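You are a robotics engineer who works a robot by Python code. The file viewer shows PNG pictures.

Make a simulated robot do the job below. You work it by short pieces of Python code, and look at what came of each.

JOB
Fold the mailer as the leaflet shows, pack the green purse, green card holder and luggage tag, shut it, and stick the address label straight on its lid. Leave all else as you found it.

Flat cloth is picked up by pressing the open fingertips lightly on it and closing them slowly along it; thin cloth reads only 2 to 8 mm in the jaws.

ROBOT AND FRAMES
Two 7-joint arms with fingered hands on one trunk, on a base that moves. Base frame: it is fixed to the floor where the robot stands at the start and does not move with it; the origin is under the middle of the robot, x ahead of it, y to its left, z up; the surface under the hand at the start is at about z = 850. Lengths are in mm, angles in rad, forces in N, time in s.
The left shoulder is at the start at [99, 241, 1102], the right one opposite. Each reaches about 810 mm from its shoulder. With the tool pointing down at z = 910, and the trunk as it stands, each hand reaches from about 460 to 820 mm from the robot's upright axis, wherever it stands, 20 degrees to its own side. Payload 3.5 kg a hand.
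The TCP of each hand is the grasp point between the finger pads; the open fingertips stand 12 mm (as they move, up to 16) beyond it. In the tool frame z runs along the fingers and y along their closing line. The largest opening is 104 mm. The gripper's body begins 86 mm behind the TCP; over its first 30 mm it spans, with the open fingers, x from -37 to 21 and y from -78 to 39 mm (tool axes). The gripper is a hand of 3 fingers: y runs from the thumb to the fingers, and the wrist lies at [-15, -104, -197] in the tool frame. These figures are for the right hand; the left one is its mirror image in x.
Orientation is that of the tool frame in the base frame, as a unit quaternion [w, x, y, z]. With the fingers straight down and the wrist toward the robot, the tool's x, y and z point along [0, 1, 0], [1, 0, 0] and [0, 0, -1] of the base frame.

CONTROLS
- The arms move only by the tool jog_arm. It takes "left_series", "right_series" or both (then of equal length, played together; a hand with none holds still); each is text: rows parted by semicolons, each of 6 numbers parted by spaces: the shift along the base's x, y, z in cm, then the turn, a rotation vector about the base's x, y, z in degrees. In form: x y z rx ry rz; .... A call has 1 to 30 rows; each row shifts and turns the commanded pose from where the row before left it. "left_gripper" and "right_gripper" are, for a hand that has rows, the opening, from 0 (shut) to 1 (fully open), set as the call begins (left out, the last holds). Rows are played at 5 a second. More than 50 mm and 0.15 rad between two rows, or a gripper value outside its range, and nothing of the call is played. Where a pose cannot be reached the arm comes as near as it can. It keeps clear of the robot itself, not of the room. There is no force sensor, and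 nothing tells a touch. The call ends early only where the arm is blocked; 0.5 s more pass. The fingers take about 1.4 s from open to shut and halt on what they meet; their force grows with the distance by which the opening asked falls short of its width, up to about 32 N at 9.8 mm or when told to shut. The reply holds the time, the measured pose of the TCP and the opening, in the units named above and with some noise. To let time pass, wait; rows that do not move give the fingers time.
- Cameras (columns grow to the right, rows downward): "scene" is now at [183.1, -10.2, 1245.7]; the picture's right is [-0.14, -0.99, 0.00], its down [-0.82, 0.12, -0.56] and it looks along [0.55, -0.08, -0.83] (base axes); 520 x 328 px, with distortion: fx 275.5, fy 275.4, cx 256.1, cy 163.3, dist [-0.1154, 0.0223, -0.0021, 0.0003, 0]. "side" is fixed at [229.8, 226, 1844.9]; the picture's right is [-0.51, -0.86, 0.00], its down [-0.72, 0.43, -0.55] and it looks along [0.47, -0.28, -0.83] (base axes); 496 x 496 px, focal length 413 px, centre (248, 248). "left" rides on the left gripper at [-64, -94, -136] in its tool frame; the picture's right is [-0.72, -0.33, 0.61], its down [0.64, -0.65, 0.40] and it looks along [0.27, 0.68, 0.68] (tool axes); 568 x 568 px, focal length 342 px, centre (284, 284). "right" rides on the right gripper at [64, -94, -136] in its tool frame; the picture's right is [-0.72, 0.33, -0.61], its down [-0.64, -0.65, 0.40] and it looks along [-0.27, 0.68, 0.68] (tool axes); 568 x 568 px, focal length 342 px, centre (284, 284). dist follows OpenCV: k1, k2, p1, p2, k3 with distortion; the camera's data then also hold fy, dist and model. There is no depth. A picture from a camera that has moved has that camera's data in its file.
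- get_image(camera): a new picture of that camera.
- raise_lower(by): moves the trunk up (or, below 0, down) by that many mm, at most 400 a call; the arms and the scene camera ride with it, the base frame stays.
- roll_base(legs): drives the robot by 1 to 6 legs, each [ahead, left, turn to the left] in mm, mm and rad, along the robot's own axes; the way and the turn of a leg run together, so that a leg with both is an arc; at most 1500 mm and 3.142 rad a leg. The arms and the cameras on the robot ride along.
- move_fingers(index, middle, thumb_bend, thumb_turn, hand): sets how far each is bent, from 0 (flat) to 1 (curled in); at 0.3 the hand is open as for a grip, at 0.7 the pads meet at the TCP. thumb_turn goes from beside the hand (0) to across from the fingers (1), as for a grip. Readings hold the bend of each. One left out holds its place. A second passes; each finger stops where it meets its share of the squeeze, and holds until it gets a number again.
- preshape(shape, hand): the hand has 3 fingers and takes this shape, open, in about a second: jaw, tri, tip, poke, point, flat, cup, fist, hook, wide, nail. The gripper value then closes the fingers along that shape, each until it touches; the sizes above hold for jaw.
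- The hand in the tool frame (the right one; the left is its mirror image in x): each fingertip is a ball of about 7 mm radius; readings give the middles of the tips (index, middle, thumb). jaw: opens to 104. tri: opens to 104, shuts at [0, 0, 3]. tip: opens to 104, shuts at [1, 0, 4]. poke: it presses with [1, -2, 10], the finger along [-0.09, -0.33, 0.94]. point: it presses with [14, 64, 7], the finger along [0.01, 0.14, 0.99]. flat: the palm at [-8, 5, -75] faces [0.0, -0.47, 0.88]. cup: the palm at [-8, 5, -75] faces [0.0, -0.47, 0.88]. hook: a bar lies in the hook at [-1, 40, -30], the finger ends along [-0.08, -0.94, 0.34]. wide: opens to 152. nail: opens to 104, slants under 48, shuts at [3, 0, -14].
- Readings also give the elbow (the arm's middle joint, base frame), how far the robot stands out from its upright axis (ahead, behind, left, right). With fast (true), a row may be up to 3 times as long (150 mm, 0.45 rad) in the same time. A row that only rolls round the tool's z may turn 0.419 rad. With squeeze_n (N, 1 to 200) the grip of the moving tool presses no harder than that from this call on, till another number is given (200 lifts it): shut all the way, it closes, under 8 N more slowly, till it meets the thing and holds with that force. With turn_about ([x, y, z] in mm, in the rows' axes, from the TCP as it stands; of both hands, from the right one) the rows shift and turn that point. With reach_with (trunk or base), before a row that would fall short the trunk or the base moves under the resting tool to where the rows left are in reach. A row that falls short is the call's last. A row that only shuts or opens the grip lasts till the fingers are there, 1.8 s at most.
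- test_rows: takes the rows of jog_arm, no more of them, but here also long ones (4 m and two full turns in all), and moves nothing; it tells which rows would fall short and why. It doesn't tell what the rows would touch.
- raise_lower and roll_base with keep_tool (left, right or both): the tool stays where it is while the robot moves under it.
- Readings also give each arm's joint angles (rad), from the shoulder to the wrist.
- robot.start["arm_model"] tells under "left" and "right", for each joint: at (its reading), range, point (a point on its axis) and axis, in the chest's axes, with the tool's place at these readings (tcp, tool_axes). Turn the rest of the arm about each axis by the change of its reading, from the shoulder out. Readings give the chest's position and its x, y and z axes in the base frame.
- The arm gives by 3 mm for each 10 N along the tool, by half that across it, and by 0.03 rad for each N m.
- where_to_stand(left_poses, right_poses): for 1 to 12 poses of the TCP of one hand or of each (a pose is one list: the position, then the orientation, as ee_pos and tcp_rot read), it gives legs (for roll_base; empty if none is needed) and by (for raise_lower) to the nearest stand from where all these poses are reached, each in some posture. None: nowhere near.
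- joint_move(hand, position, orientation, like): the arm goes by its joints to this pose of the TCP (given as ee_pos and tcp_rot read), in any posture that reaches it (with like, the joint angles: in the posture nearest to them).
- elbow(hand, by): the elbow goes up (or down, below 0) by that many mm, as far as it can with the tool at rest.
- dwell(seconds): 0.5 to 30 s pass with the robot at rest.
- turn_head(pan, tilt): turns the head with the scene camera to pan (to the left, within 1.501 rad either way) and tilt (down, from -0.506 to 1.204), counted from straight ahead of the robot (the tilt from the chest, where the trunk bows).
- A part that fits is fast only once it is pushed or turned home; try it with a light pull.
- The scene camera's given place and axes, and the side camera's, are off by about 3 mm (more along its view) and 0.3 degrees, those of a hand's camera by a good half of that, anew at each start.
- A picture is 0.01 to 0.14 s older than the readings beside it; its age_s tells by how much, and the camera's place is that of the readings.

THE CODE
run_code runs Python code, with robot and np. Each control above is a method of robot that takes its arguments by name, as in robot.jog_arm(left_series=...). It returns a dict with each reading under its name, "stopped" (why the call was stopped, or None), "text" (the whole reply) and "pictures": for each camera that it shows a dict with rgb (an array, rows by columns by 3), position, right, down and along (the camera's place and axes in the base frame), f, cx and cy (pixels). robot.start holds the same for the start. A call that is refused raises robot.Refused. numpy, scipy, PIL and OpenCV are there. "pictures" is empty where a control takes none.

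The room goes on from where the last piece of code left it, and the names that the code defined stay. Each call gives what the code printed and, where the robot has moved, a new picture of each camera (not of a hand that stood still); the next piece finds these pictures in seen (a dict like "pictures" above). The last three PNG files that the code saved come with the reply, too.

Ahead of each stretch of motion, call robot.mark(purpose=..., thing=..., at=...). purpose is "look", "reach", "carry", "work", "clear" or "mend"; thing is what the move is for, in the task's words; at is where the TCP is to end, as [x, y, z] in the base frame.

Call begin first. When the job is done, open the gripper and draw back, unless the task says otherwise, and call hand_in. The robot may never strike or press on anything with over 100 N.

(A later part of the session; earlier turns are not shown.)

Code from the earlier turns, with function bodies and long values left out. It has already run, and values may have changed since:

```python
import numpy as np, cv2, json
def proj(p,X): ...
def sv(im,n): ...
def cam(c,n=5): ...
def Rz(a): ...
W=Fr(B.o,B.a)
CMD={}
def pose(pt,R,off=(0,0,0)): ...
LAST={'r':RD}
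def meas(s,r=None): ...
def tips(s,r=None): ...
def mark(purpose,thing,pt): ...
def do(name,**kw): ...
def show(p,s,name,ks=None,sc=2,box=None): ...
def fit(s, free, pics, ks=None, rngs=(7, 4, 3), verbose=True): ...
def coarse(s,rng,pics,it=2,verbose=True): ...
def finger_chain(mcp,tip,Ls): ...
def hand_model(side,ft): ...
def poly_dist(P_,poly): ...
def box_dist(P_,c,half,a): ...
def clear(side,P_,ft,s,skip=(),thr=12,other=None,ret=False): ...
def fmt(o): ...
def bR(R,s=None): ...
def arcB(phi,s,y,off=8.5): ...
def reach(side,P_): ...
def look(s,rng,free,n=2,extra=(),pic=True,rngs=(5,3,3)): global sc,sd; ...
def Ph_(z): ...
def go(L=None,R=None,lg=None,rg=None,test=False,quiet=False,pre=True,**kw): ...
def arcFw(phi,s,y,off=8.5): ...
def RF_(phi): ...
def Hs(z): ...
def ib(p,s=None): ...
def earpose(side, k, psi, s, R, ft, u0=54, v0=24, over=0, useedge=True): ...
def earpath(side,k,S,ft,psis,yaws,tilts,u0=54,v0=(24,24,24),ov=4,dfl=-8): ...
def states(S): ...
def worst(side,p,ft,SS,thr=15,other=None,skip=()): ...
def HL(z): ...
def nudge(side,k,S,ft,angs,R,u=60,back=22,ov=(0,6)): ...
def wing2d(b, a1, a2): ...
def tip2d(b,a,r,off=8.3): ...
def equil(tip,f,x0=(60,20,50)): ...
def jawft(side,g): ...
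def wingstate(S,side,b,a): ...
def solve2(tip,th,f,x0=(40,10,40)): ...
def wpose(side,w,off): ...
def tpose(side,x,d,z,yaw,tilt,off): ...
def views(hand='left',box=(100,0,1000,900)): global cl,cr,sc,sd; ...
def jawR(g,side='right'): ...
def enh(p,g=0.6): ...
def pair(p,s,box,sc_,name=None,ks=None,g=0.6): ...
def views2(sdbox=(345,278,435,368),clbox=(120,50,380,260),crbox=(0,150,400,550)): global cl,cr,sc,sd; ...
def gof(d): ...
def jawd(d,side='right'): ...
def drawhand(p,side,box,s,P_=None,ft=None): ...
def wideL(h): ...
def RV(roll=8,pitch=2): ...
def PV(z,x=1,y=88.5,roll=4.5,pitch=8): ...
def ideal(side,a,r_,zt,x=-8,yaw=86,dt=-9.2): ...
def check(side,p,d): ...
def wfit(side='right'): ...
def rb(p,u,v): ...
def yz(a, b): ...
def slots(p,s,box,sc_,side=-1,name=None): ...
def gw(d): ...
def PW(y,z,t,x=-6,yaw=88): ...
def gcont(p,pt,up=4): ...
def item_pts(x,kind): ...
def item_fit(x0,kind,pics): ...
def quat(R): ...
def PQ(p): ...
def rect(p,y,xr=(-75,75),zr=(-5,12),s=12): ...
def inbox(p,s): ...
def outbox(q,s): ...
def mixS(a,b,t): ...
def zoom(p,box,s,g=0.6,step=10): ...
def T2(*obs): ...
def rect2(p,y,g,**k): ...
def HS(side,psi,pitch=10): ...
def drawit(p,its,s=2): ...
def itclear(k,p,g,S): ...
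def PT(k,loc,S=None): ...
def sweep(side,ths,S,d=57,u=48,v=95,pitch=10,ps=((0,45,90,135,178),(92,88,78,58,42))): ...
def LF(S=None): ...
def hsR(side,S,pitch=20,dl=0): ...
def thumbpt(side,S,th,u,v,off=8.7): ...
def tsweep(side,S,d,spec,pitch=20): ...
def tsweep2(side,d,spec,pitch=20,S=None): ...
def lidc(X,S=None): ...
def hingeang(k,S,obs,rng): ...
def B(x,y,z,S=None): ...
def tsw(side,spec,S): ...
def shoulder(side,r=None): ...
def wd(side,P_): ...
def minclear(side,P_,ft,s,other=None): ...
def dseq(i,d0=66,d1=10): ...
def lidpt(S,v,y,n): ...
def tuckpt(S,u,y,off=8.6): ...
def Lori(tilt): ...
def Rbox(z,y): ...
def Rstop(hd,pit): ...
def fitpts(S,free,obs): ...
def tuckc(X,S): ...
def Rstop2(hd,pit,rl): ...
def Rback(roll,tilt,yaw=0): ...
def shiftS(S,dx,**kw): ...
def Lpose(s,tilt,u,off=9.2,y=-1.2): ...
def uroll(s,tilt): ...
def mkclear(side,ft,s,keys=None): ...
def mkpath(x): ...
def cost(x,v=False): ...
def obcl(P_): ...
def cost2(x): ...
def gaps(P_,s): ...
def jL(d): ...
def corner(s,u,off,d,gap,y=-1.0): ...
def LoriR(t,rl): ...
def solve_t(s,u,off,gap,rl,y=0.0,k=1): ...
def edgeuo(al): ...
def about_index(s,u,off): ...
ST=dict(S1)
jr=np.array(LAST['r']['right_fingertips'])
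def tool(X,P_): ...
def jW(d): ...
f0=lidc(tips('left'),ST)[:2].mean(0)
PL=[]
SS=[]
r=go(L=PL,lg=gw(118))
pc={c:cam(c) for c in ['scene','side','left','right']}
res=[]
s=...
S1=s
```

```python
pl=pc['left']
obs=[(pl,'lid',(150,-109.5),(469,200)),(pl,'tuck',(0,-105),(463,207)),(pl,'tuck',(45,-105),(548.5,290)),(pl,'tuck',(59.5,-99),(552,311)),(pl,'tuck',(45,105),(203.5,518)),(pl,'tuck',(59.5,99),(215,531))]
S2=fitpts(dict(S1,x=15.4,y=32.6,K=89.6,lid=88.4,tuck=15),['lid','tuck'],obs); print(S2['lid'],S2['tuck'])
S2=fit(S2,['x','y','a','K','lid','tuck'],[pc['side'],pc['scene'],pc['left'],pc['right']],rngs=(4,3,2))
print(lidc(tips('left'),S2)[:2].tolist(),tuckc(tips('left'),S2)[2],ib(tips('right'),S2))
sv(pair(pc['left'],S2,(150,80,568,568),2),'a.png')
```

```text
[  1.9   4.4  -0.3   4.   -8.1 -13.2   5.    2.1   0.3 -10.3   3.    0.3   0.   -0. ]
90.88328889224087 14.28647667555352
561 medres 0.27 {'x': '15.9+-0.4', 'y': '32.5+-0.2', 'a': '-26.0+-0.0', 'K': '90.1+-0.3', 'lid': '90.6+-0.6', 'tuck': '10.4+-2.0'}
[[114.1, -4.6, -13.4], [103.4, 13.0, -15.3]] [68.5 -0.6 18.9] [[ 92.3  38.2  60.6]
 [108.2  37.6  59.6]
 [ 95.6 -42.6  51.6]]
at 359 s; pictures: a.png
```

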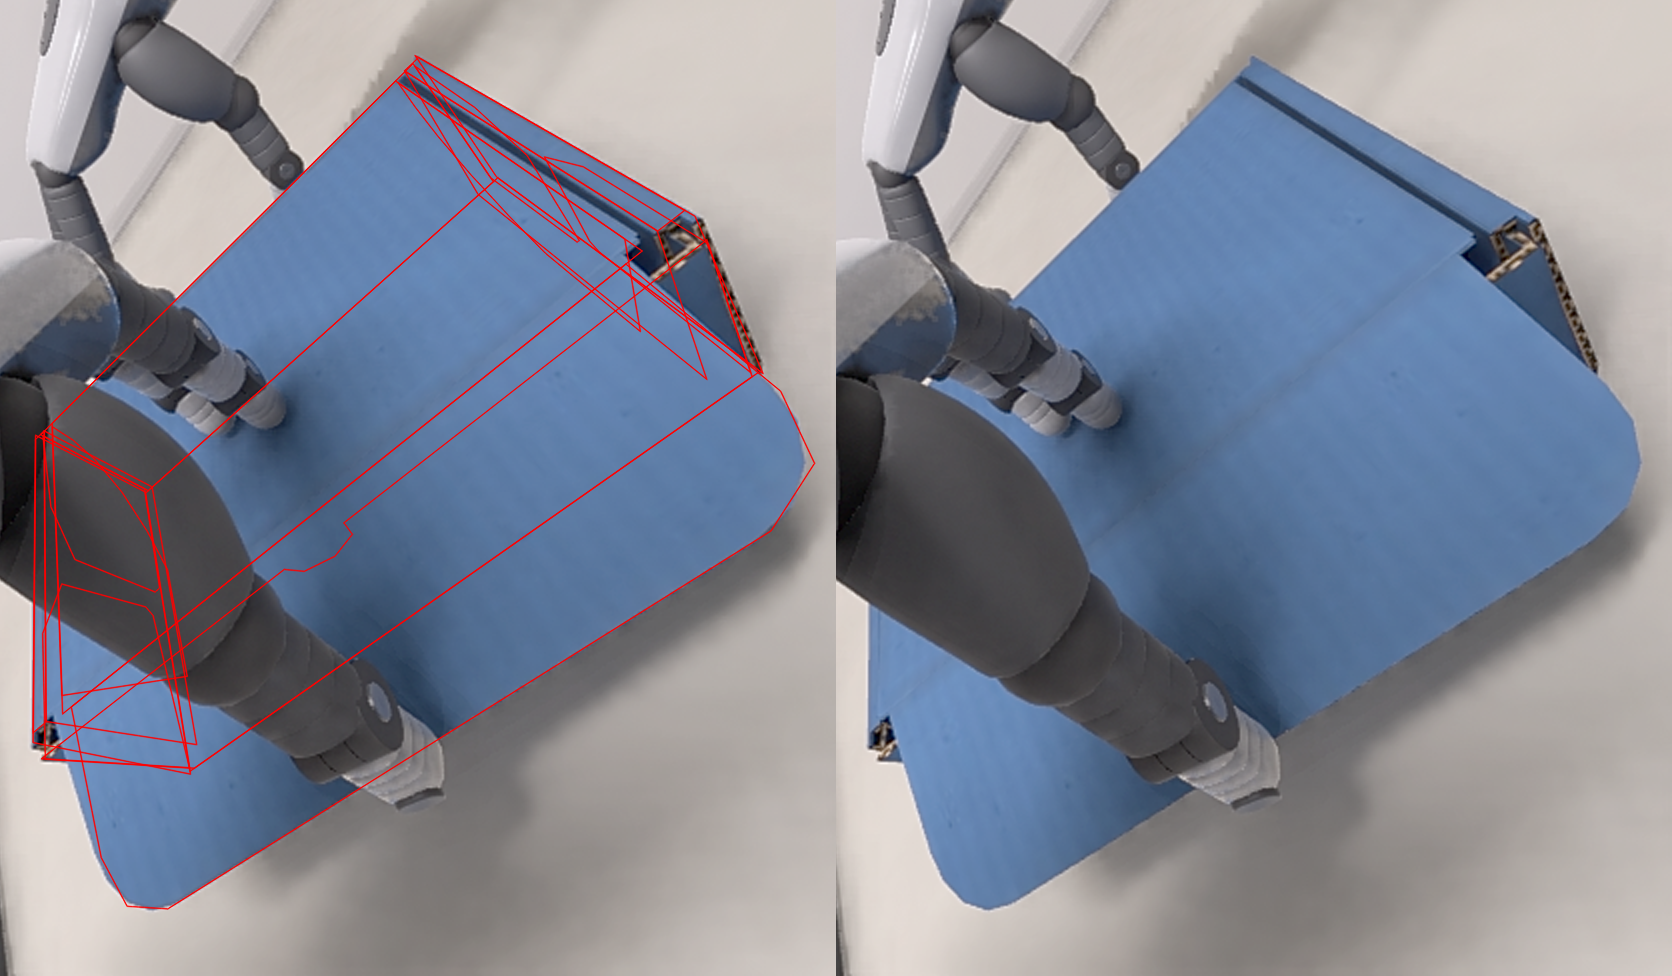

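```python
ST=dict(S2,x=15.5,y=32.6,K=89.7,lid=88.4,tuck=17,F=84); A=ST['a']; CMD['left']=meas('left'); CMD['right']=meas('right'); Rm=CMD['right']
DL=85; jj=jW(DL); dxb=B(1,0,0)-B(0,0,0)
ix=lidc(tips('left'),ST)[0]; print(ix)
s=dict(ST,lid=87.2,tuck=23.5); PL=[]
for dd,t in ((95.4,6),(91,6.5),(DL,7),(DL,7.2)):
    PL.append(pose(lidpt(s,ix[0],ix[1]-1,-7.8),LoriR(t,0),jW(dd)[0]))
print(tuckc(PL[-1][0]+jj@PL[-1][1].T,s)[2],[ib(q[0],ST).round(1) for q in PL],ib(CMD['left'][0],ST))
print(ib(tips('right'),ST))
# contact was seen with index x=84.7, thumb x=86 (unloaded)
Rn=Rz(-1.3)@Rm[1]; PR=[(Rm[0]-3*dxb,Rm[1]),(Rm[0]-6.5*dxb,Rn),(Rm[0]-8.5*dxb,Rn)]
print(ib(PR[-1][0]+jr@Rn.T,ST))
mark('reach','tuck flap of the mailer',PL[-1][0])
r=go(L=PL,R=PR,lg=gw(DL))
pc={c:cam(c) for c in ['scene','side','left','right']}
S1=fit(dict(s),['x','y','a','K','lid','tuck'],[pc['side'],pc['scene'],pc['left'],pc['right']],rngs=(5,4,3))
print(np.array(r['left_fingertips']),lidc(tips('left'),S1),tuckc(tips('left'),S1),ib(tips('right'),S1))
sv(pair(pc['left'],S1,(150,80,568,568),2),'a.png')
```

```text
[114.7  -4.5  -8.2]
[47.2  0.7 13.2] [array([-84.6,   0.3,  85.2]), array([-82.4,   0.3,  85.1]), array([-79.4,   0.3,  85. ]), array([-79.4,   0.3,  84.9])] [-85.3   0.5  83.9]
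[[ 92.8  38.3  60.6]
 [108.6  37.6  59.6]
 [ 96.  -42.6  51.6]]
[[ 85.2  38.4  60.6]
 [101.   37.4  59.6]
 [ 86.6 -42.5  51.6]]
left T [-55.8  67.   84.6] ypr [-26.1   7.2  -0. ] err [ 0.  -0.7 -0.3] aerr [-0.  0. -0.] gap 51.1 bend [0.49, 0.46, 0.51, 1.0]
   tips [[-28.2, 46.4, 84.7], [-16.7, 60.6, 86.1], [-79.0, 77.2, 77.9]] q [1.89, 0.284, -2.126, 2.103, 0.588, -1.044, 1.808]
right T [93.6 -8.6 60.3] ypr [62.1  8.1  5.9] err [-0.9 -0.2  1.3] aerr [-0.   0.1 -0.1] gap 64.2 bend [0.44, 0.45, 0.47, 0.99]
   tips [[108.1, 29.5, 61.8], [121.9, 21.6, 60.8], [73.7, -43.8, 52.9]] q [1.611, 0.499, -1.892, 1.19, 2.299, -0.586, -0.791]
696 medres 0.46 {'x': '16.8+-0.3', 'y': '33.8+-0.1', 'a': '-25.9+-0.0', 'K': '90.2+-0.3', 'lid': '85.9+-0.3', 'tuck': '25.3+-0.6'}
[[ -6.4  33.6   4.1]
 [ 11.4  37.8   3.2]
 [ -1.  -26.    3.5]] [[123.   -8.3  -4.4]
 [119.    9.4  -6.1]
 [181.6  -2.8   6.5]] [[-26.3  -8.3  -7.6]
 [-30.6   9.4  -7.8]
 [ 31.3  -2.8   7.7]] [[ 84.   36.   61.8]
 [ 99.8  35.   60.8]
 [ 85.1 -44.9  52.9]]
at 361 s; pictures: scene, right, left, side, a.png
```

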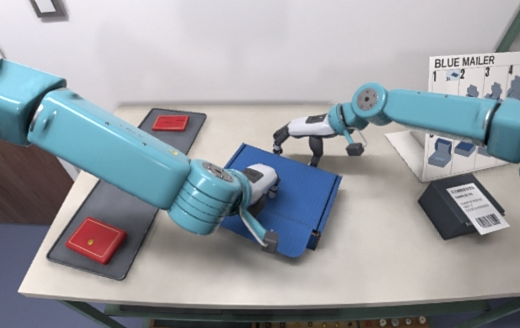

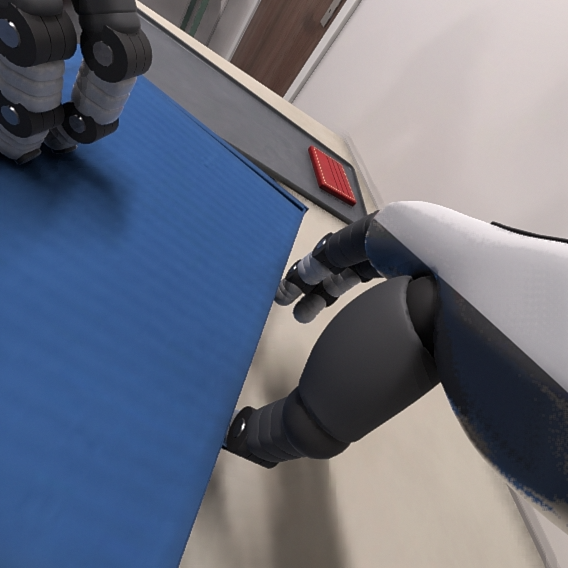

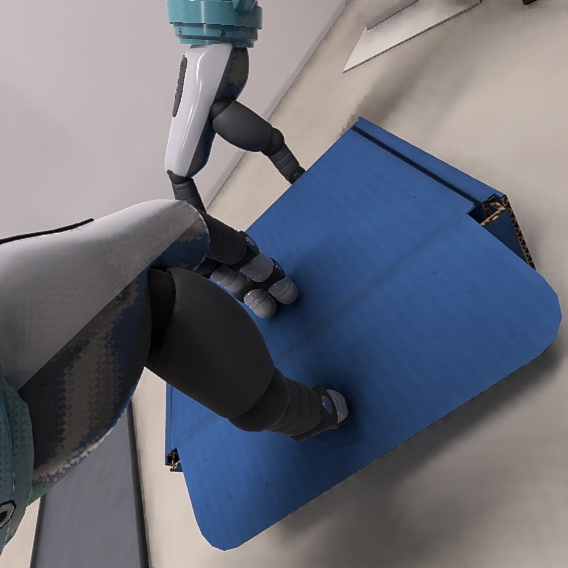

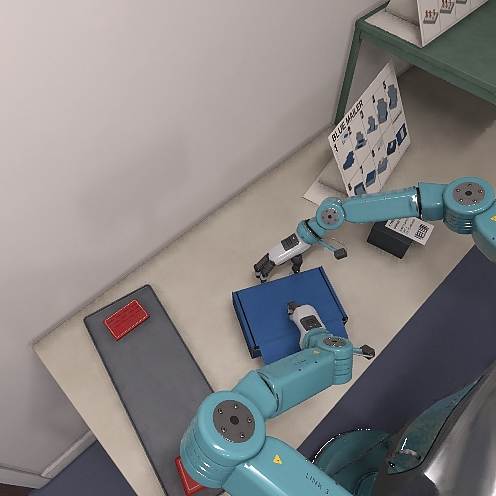

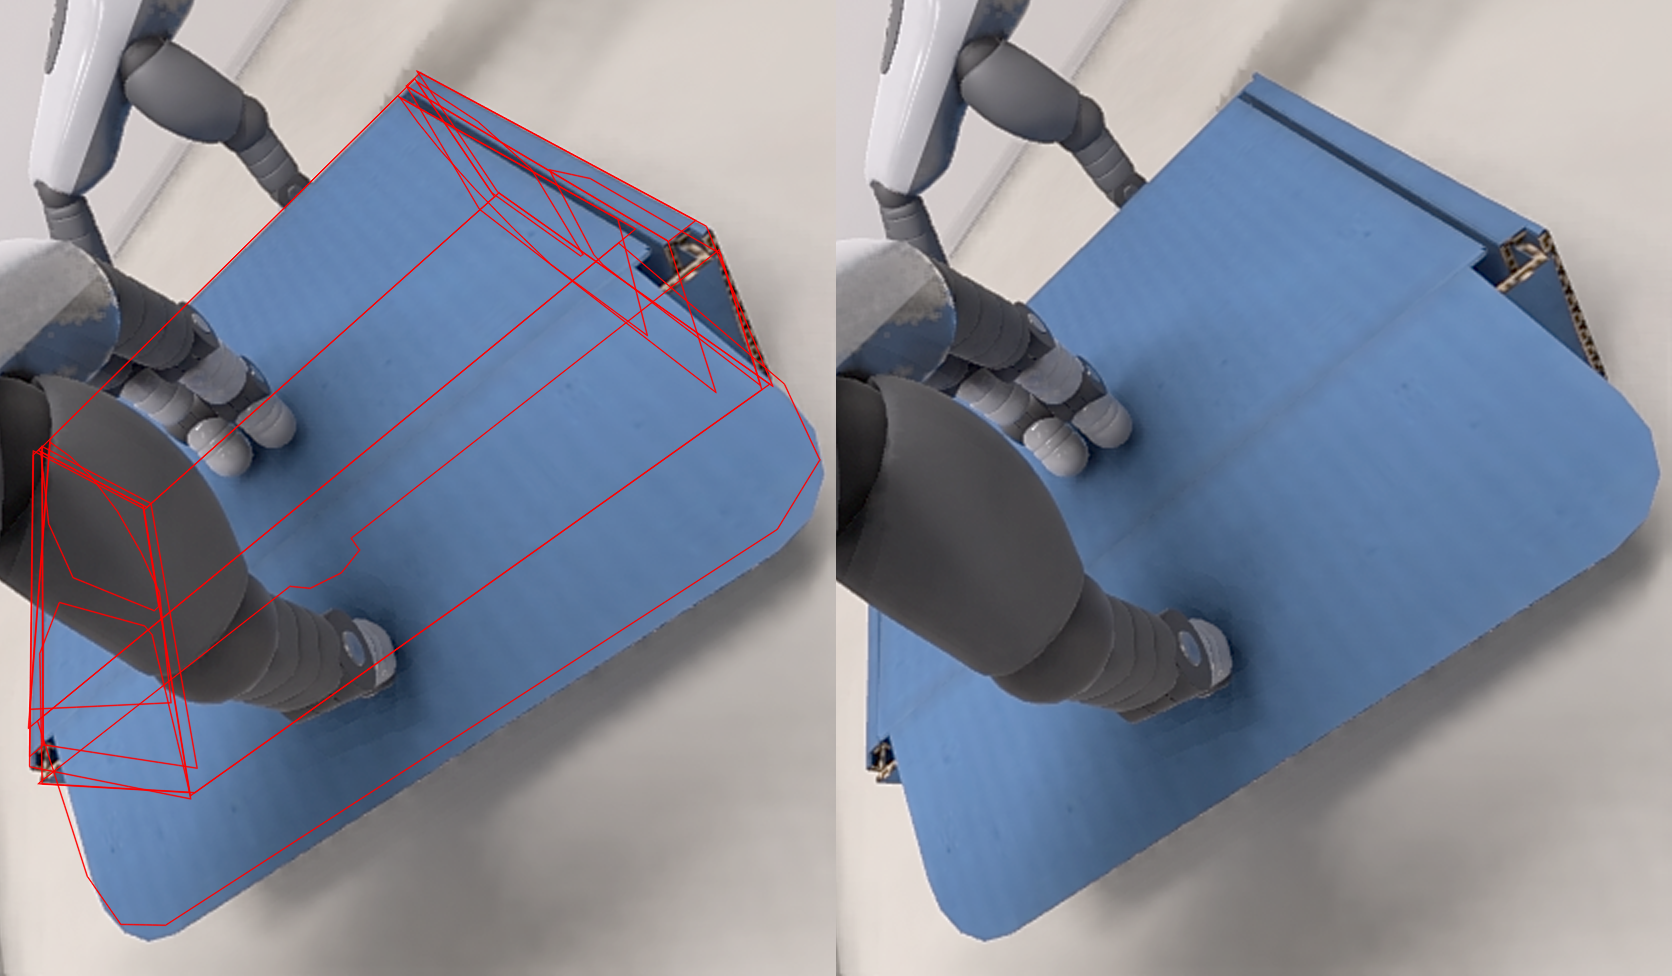

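```python
r=do('dwell',seconds=0.5); print(r['left_finger_gap'],r['left_fingertips'],r['left_bend'])
pc={c:cam(c) for c in ['scene','side','left','right']}
for ld,th in ((88.2,20),(88.2,17)):
    S1=fit(dict(ST,x=16.3,y=33.5,lid=ld,tuck=th),['x','y','a','K','lid','tuck'],[pc['side'],pc['scene'],pc['left'],pc['right']],rngs=(4,3,2))
    print(lidc(tips('left'),S1).tolist(),tuckc(tips('left'),S1)[2],ib(tips('right'),S1).tolist())
sv(pair(pc['left'],S1,(150,80,568,568),2),'a.png')
```

```text
68.7 [[-6.0, 42.9, 4.2], [10.0, 41.5, 4.3], [-0.3, -43.3, 3.7]] [0.42, 0.44, 0.44, 0.99]
537 medres 0.34 {'x': '17.1+-0.3', 'y': '33.6+-0.2', 'a': '-25.9+-0.0', 'K': '90.4+-0.3', 'lid': '88.1+-0.4', 'tuck': '16.6+-1.0'}
[[114.1, -7.8, -8.9], [115.5, 8.2, -8.6], [199.4, -1.9, 3.3]] [48.3 -1.9 10.9] [[83.31091259064956, 36.01670376102428, 62.21635839769503], [99.16587510481939, 34.96902364700604, 61.22513185801757], [84.40460222855263, -44.887604471214324, 53.34073152186967]]
537 medres 0.34 {'x': '17.1+-0.3', 'y': '33.6+-0.2', 'a': '-25.9+-0.0', 'K': '90.4+-0.3', 'lid': '88.1+-0.4', 'tuck': '16.6+-1.0'}
[[114.1, -7.8, -8.9], [115.5, 8.2, -8.6], [199.4, -1.8, 3.3]] [48.3 -1.8 10.9] [[83.31224813118693, 36.01742974653912, 62.216358397695025], [99.16721174724995, 34.96976630804506, 61.22513185801756], [84.40602286053634, -44.88687733536205, 53.340731521869664]]
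at 361 s; pictures: scene, left, side, a.png
```

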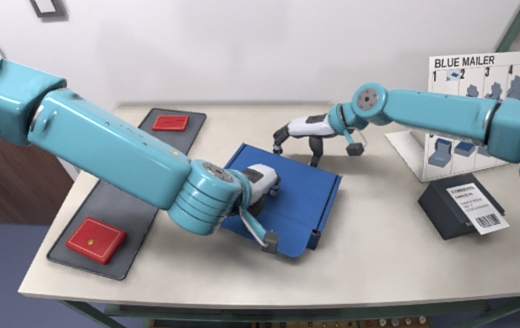

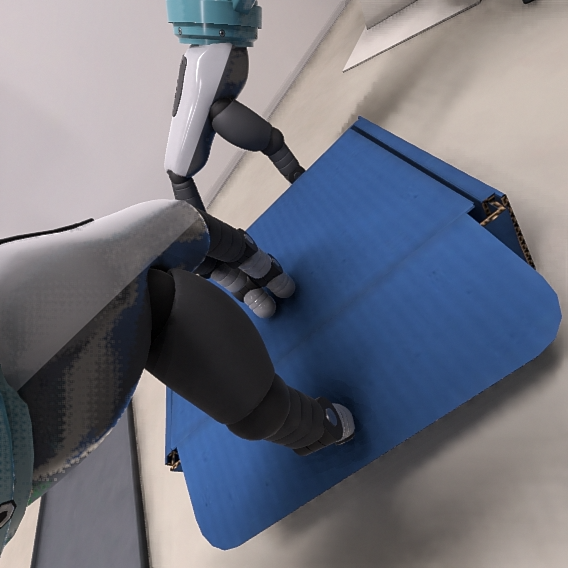

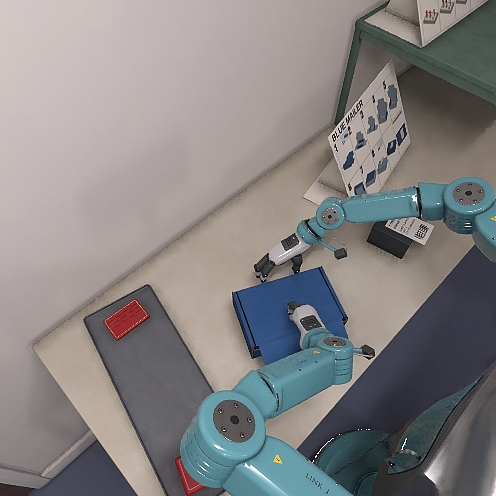

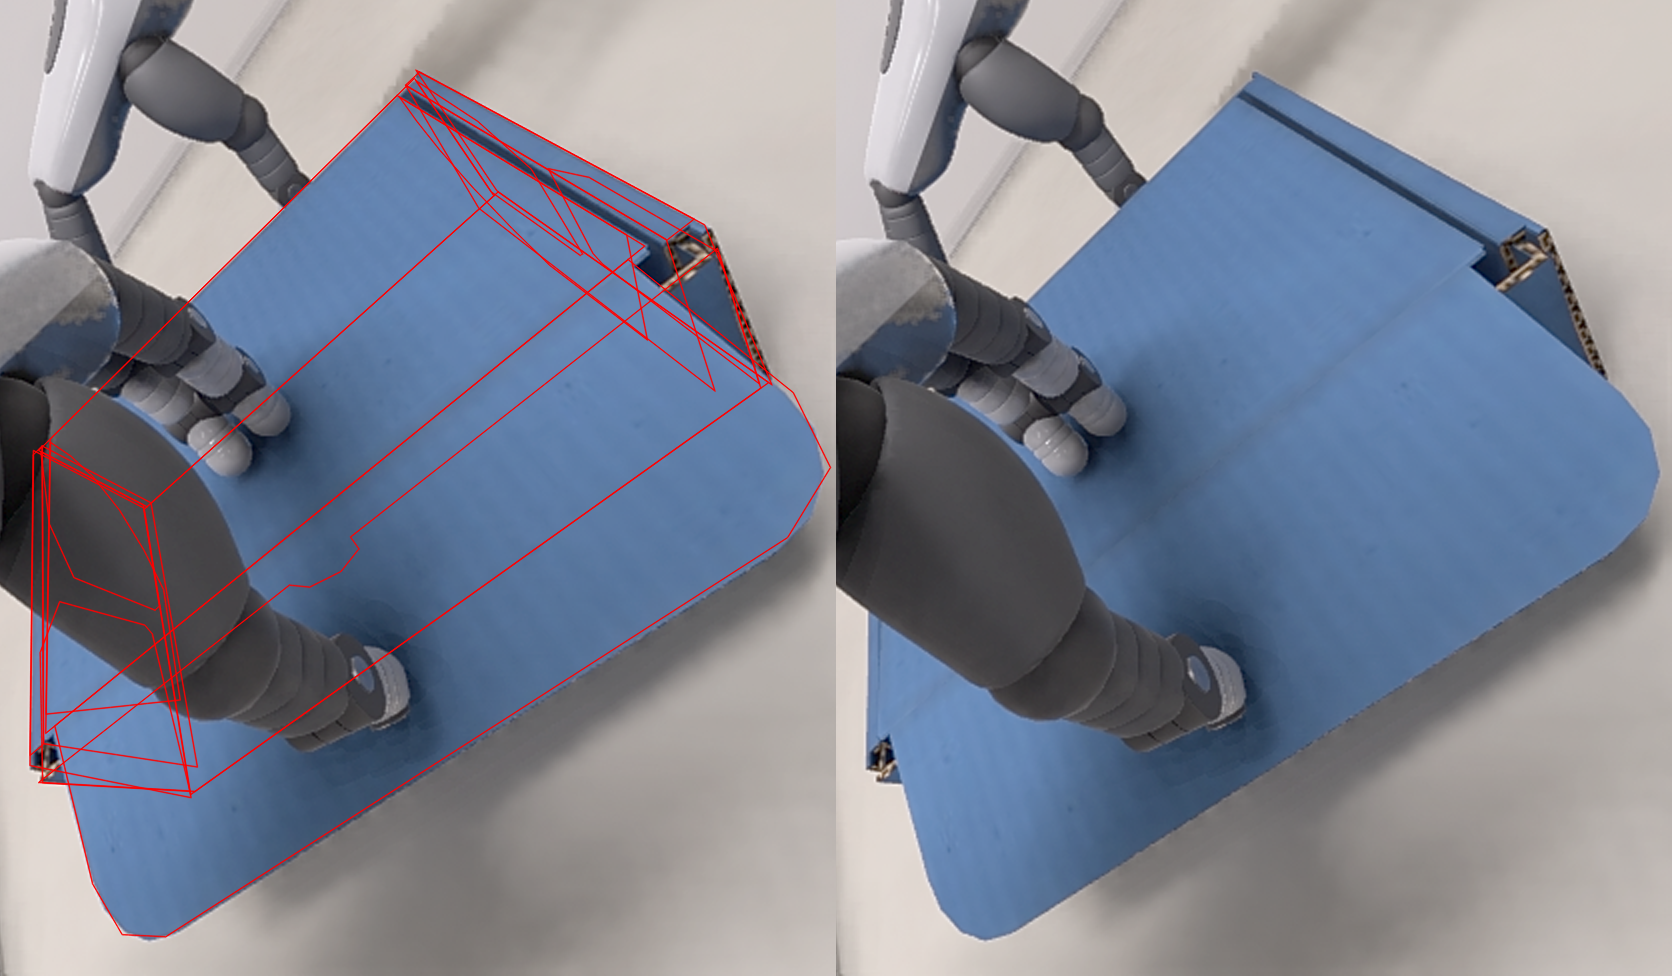

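```python
ST=dict(S1,F=84); A=ST['a']; CMD['left']=meas('left'); j=np.array(LAST['r']['left_fingertips']); j[:2,1]=42.3
def onwall(th,F):
    def f(ld):
        s=dict(ST,lid=ld,tuck=th,F=F); w=PT('F',[71,30,0],s); return tuckc(w,s)[0,2]+1.6+0.0
    ls=np.arange(70,91,0.05); v=np.array([f(l) for l in ls]); return ls[np.argmin(np.abs(v))]
PL=[];SS=[];t0_=7.2; abs0=ST['K']-90+ST['lid']+ST['tuck']
for th,F in [(23,84),(33,84.5),(44,86),(55,88),(66,89.5),(77,90)]:
    s=dict(ST,tuck=th,F=F,lid=onwall(th,F)); t=t0_
    for _ in range(2):
        u=48.3-7.2*np.radians((s['K']-90+s['lid']+th-abs0)-(t-t0_)); P_,t=solve_t(s,u,8.2,min(3.5,th/12),0,y=-1)
    PL.append(P_); SS.append(s); print(th,round(s['lid'],1),'u',round(u,1),'tilt',round(t,1),ib(P_[0]+P_[1]@j[2],ST).round(),round(wd('left',P_)),fmt(clear('left',P_,j,s,thr=10,other=(meas('right'),jr))))
go(L=PL,test=True)
```

```text
23 87.4 u 48.3 tilt 13.1 [-122.   -1.   68.] 326 tuck/thtip:-0.3 lid/midtip:2.5 lid/idxtip:2.6
33 86.7 u 47.8 tilt 18.4 [-119.   -1.   63.] 319 tuck/thtip:-0.3 lid/midtip:3.3 lid/idxtip:3.4
44 86.1 u 47.1 tilt 24.0 [-115.   -1.   57.] 317 tuck/thtip:-0.3 lid/midtip:4.1 lid/idxtip:4.2
55 85.8 u 46.2 tilt 28.6 [-109.   -1.   51.] 320 tuck/thtip:-0.3 lid/midtip:4.1 lid/idxtip:4.2
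66 85.4 u 45.3 tilt 32.1 [-102.   -1.   47.] 325 tuck/thtip:-0.3 lid/midtip:4.1 lid/idxtip:4.2
77 83.5 u 44.2 tilt 32.9 [-95.  -1.  49.] 329 tuck/thtip:-0.3 lid/midtip:4.1 lid/idxtip:4.2 F/thtip:10.0
every row is in reach
left fingertips at the last pose, as now bent (base frame): [[536.0, -90.0, 946.0], [537.0, -73.0, 945.0], [466.0, -69.0, 901.0]]
at 361 s; pictures: scene, side
```

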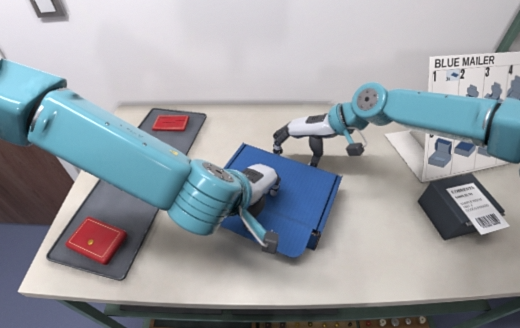

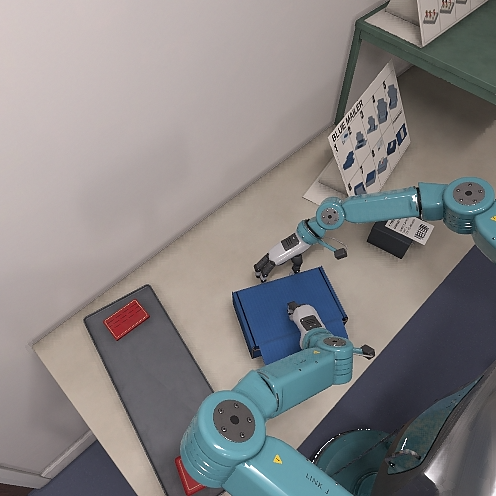

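```python
mark('work','tuck flap of the mailer',PL[-1][0])
r=go(L=PL)
pc={c:cam(c) for c in ['scene','side','left','right']}
for dx,th,ld in ((4,68,85),(0,75,84),(8,60,85)):
    S1=fit(shiftS(SS[-1],dx,tuck=th,lid=ld,F=86),['x','y','a','K','lid','tuck','F'],[pc['side'],pc['scene'],pc['left'],pc['right']])
    print(lidc(tips('left'),S1).tolist(),tuckc(tips('left'),S1)[2],ib(tips('right'),S1).round(1).tolist())
print(r['left_fingertips'],meas('right')[0]-CMD['right'][0])
sv(pair(pc['left'],S1,(120,80,568,568),2),'a.png'); pair(pc['side'],S1,(200,240,370,390),5,'b.png');
```

```text
left T [-41.1  59.1  74. ] ypr [-25.9  32.    0.1] err [-3.2 -0.5 -1.3] aerr [ 0.5  0.8 -0. ] gap 74.5 bend [0.43, 0.43, 0.4, 0.99]
   tips [[-10.0, 37.6, 92.8], [-2.1, 52.9, 93.1], [-75.8, 76.0, 47.0]] q [1.62, 0.33, -2.185, 2.149, -0.143, -1.344, 2.002]
787 medres 0.45 {'x': '19.9+-0.3', 'y': '32.4+-0.2', 'a': '-25.6+-0.0', 'K': '88.6+-0.3', 'lid': '87.1+-0.3', 'tuck': '55.8+-0.6', 'F': '85.2+-0.5'}
[[108.9, -8.2, -12.7], [108.4, 9.0, -13.0], [181.2, -2.0, 38.6]] [49.5 -2.   4.1] [[82.1, 31.9, 62.8], [98.7, 31.4, 61.4], [84.6, -48.3, 52.0]]
783 medres 0.49 {'x': '19.9+-0.3', 'y': '32.4+-0.2', 'a': '-25.6+-0.0', 'K': '88.5+-0.3', 'lid': '85.2+-0.3', 'tuck': '54.3+-0.4', 'F': '85.2+-0.5'}
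[[109.3, -8.2, -9.0], [108.8, 9.0, -9.3], [179.8, -2.0, 44.8]] [53.8 -2.  -2. ] [[82.2, 32.0, 62.8], [98.7, 31.4, 61.4], [84.6, -48.3, 52.0]]
790 medres 0.45 {'x': '19.9+-0.3', 'y': '32.4+-0.2', 'a': '-25.6+-0.0', 'K': '88.6+-0.3', 'lid': '87.1+-0.3', 'tuck': '55.8+-0.6', 'F': '85.2+-0.5'}
[[108.9, -8.2, -12.7], [108.4, 9.0, -13.0], [181.2, -2.0, 38.6]] [49.5 -2.   4.1] [[82.1, 31.9, 62.8], [98.6, 31.4, 61.4], [84.5, -48.3, 52.0]]
[[-5.7, 41.7, 3.9], [11.5, 42.2, 3.9], [0.0, -47.0, 2.4]] [-0.4 -3.6  1.9]
at 363 s; pictures: scene, left, side, a.png, b.png
```

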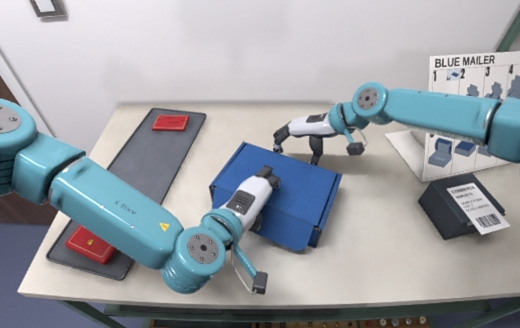

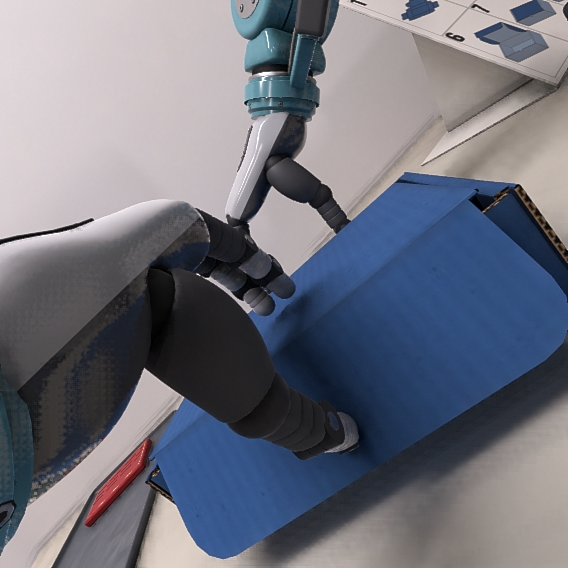

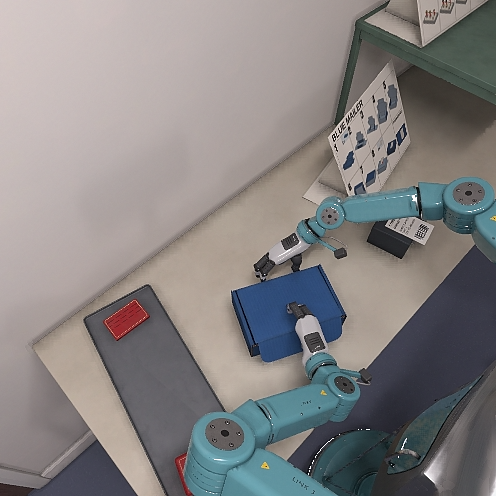

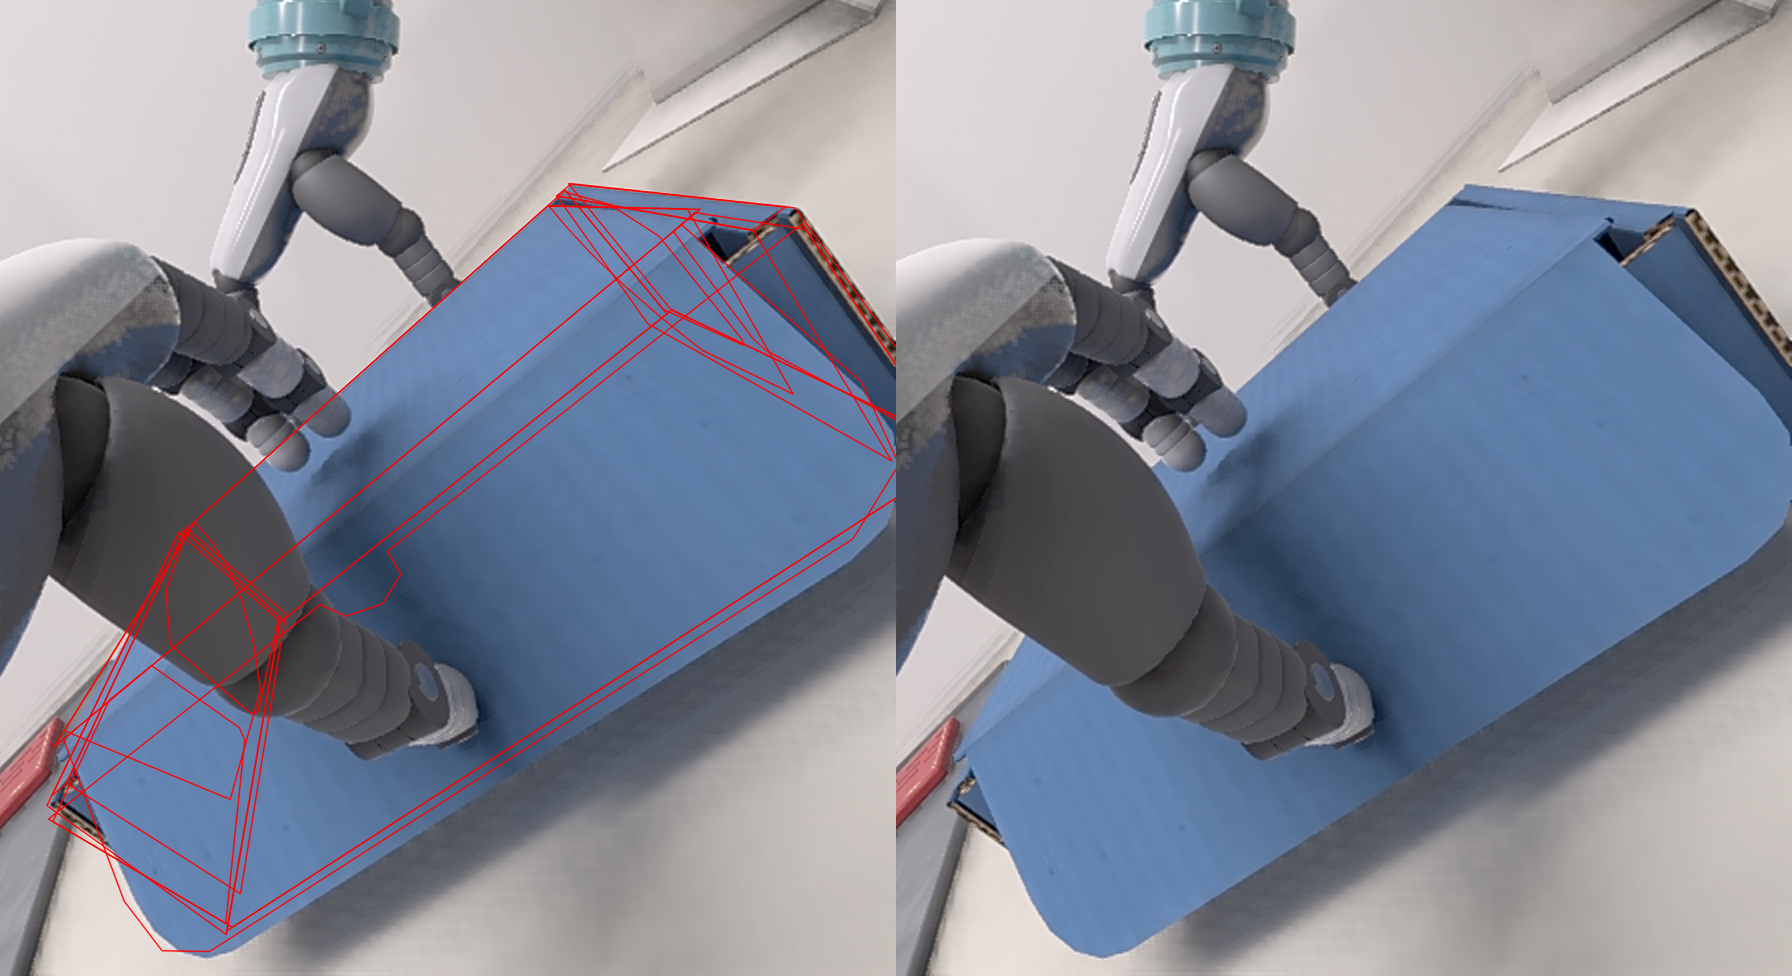

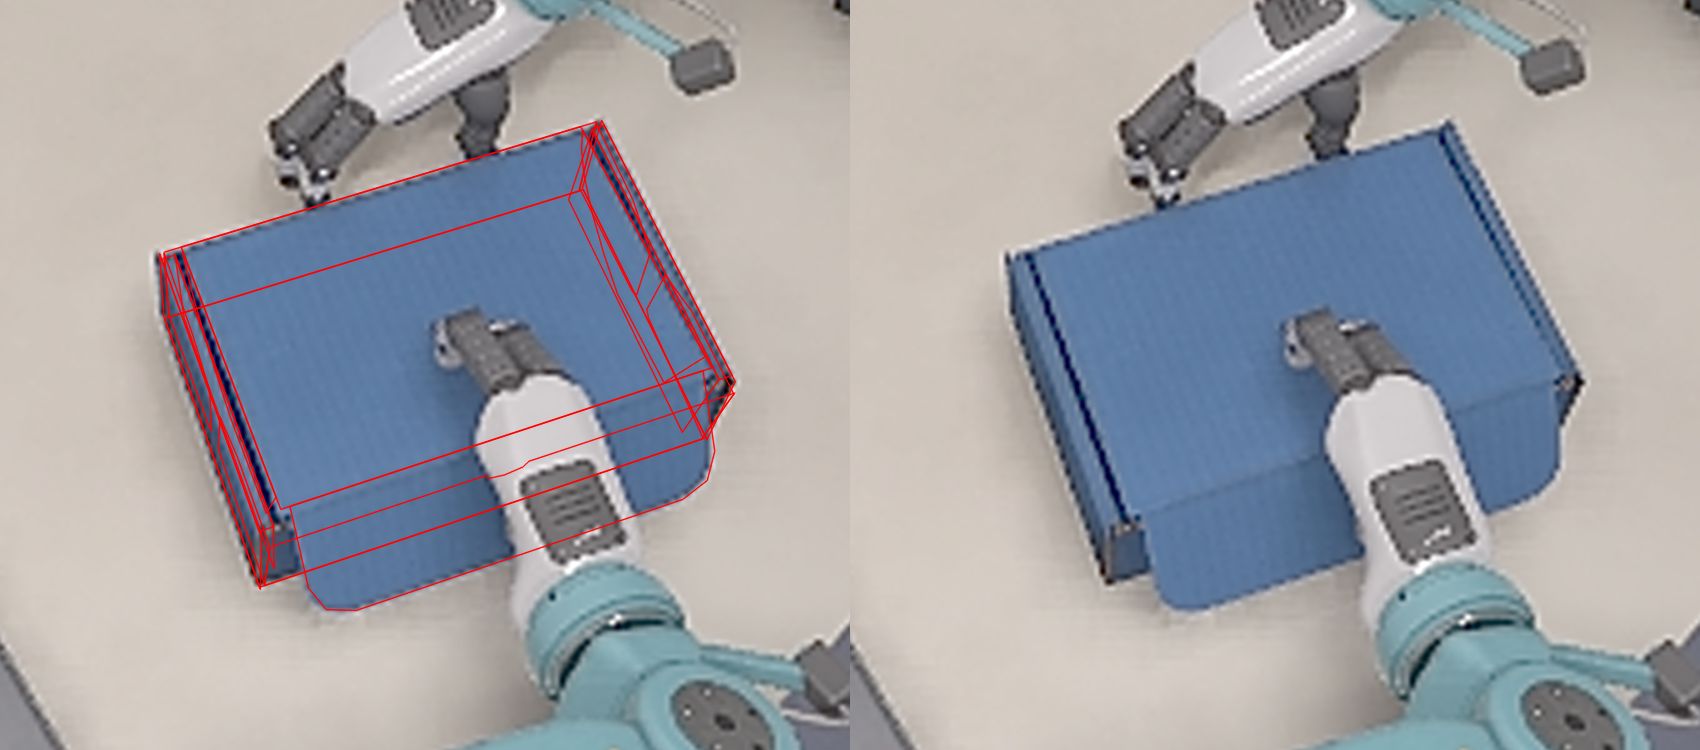

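```python
pl,ps=pc['left'],pc['side']
sv(np.hstack([cv2.resize(enh(pl,0.55)['rgb'][160:240,380:540],None,fx=7,fy=7,interpolation=cv2.INTER_CUBIC)[:560,:1120],cv2.resize(enh(pl,0.55)['rgb'][430:510,130:210],None,fx=7,fy=7,interpolation=cv2.INTER_CUBIC)]),'a.png')
for nm,a,b in (('hingeR',(398,181.5),(318,267)),('lidFR',(476,190.5),(340.6,316)),('lidFL',(152,452),(255,343.4)),('tuckRootL',(156,460),(258.6,343))):
    X=T2((pl,*a),(ps,*b)); print(nm,X, ib(np.array(X[0] if isinstance(X,tuple) else X),S1).round(1))
print(ib(PT('lid',[150,-109.5,0],S1),S1),ib(PT('lid',[0,-109.5,0],S1),S1))
```

```text
hingeR (array([ 36.8, -99.7,  72. ]), [0.1, 0.1]) [  72.2 -111.9   72. ]
lidFR (array([-93.4, -31.4,  80.4]), [2.4, 2.4]) [ -74.7 -106.5   80.4]
lidFL (array([  4.5, 163. ,  80. ]), [2.7, 2.7]) [-70.2 111.2  80. ]
tuckRootL (array([ -2. , 159. ,  78.3]), [0.6, 0.6]) [-74.4 104.7  78.3]
[ -71.1 -109.5   83.2] [  78.4 -109.5   72. ]
at 363 s; pictures: a.png
```

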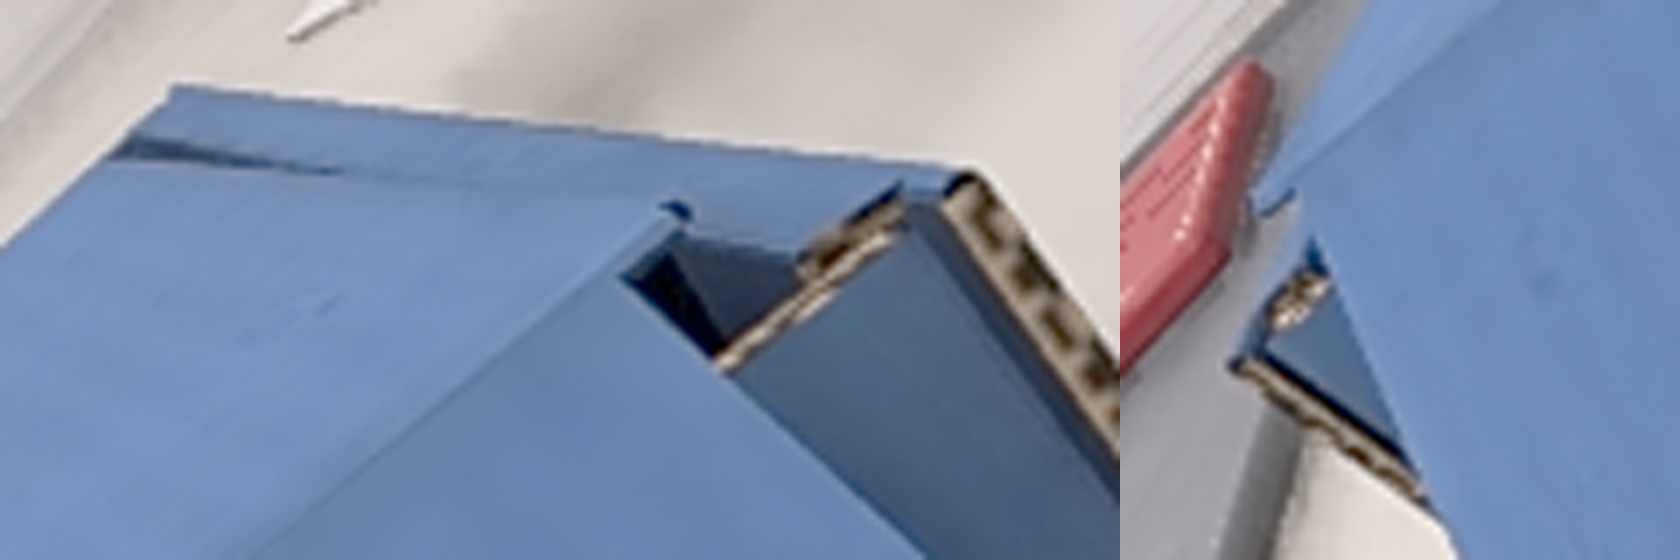

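```python
ST=dict(S1,x=19.9,y=32.4,a=-25.6,K=90,lid=87.7,tuck=57,F=89); A=ST['a']
Lm=meas('left'); CMD['left']=Lm; j=np.array(LAST['r']['left_fingertips']); tc=tuckc(tips('left'),ST)[2]; print(tc,lidc(tips('left'),ST))
t0_=32.0; abs0=87.7+57; PL=[];SS=[]
for th,ph,ex in [(66,3,1),(75,5.5,2),(80,11,2.5),(83,17.5,2.5),(86,23.5,3),(90,27.5,3)]:
    s=shiftS(ST,ex,tuck=th,lid=90-ph); t=t0_
    for _ in range(2):
        u=tc[0]-7.2*np.radians((90-ph+th-abs0)-(t-t0_)); P_,t=solve_t(s,u,tc[2],4,0,y=tc[1])
    PL.append(P_); SS.append(s); print(th,ph,'u',round(u,1),'tilt',round(t,1),ib(P_[0]+P_[1]@j[2],ST).round(),round(wd('left',P_)),fmt(clear('left',P_,j,s,thr=8,other=(meas('right'),jr))))
mark('work','tuck flap of the mailer',PL[-1][0])
r=go(L=PL)
pc={c:cam(c) for c in ['scene','side','left','right']}
for dx,th,ld in ((0,90,62.5),(0,84,64)):
    S1=fit(shiftS(ST,dx,tuck=th,lid=ld,F=85),['x','y','a','K','lid','tuck','F'],[pc['side'],pc['scene'],pc['left'],pc['right']])
    print(lidc(tips('left'),S1).tolist(),tuckc(tips('left'),S1)[2],ib(tips('right'),S1).round(1).tolist())
print(r['left_fingertips'])
sv(pair(pc['left'],S1,(120,80,568,568),2),'a.png'); pair(pc['side'],S1,(200,240,370,390),5,'b.png');
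```

```text
[43.7 -2.   8.2] [[106.6  -8.2 -16.5]
 [106.1   9.  -16.8]
 [180.7  -2.   32.2]]
66 3 u 42.5 tilt 30.6 [-99.  -2.  46.] 335 tuck/thtip:-0.3 lid/idxtip:4.4 lid/midtip:4.6
75 5.5 u 41.6 tilt 30.1 [-93.  -2.  50.] 338 tuck/thtip:-0.3 lid/idxtip:4.3 lid/midtip:4.6
80 11 u 41.1 tilt 25.4 [-90.  -2.  65.] 339 tuck/thtip:-0.3 lid/idxtip:4.3 lid/midtip:4.6 F/thtip:6.9
83 17.5 u 40.9 tilt 19.3 [-88.  -2.  83.] 345 tuck/thtip:-0.3 lid/idxtip:4.4 lid/midtip:4.7
86 23.5 u 40.6 tilt 13.5 [-84.  -2. 100.] 358 tuck/thtip:-0.3 lid/idxtip:4.2 lid/midtip:4.5
90 27.5 u 40.2 tilt 9.7 [-79.  -2. 109.] 371 tuck/thtip:-0.3 lid/idxtip:4.3 lid/midtip:4.6
left T [-11.2  46.  122.9] ypr [-25.9  10.1  -0.1] err [-0.2  1.   3.2] aerr [-0.2 -0.4 -0.3] gap 67.9 bend [0.43, 0.43, 0.45, 0.99]
   tips [[23.9, 22.6, 126.4], [31.8, 37.9, 126.5], [-47.4, 62.9, 113.5]] q [1.925, 0.271, -2.037, 1.969, 0.689, -0.988, 1.677]
676 medres 0.63 {'x': '20.7+-0.1', 'y': '31.2+-0.1', 'a': '-25.7+-0.0', 'K': '87.9+-0.1', 'lid': '62.6+-0.1', 'tuck': '80.9+-0.4', 'F': '83.6+-1.0'}
[[90.2, -6.4, -11.5], [89.7, 10.8, -11.9], [154.9, -1.0, 39.9]] [40.2 -1.  -1.4] [[82.5, 33.6, 62.1], [99.2, 33.3, 59.8], [84.4, -46.0, 50.6]]
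685 medres 0.62 {'x': '20.7+-0.1', 'y': '31.3+-0.1', 'a': '-25.7+-0.0', 'K': '87.9+-0.1', 'lid': '62.6+-0.1', 'tuck': '90.5+-0.2', 'F': '83.7+-1.0'}
[[90.2, -6.4, -11.5], [89.7, 10.8, -11.8], [154.9, -1.0, 40.0]] [39.9 -1.   5.3] [[82.5, 33.6, 62.1], [99.2, 33.3, 59.8], [84.4, -46.0, 50.6]]
[[-5.7, 41.7, 3.9], [11.5, 42.2, 3.9], [-0.6, -41.0, 2.2]]
at 365 s; pictures: scene, left, side, a.png, b.png
```

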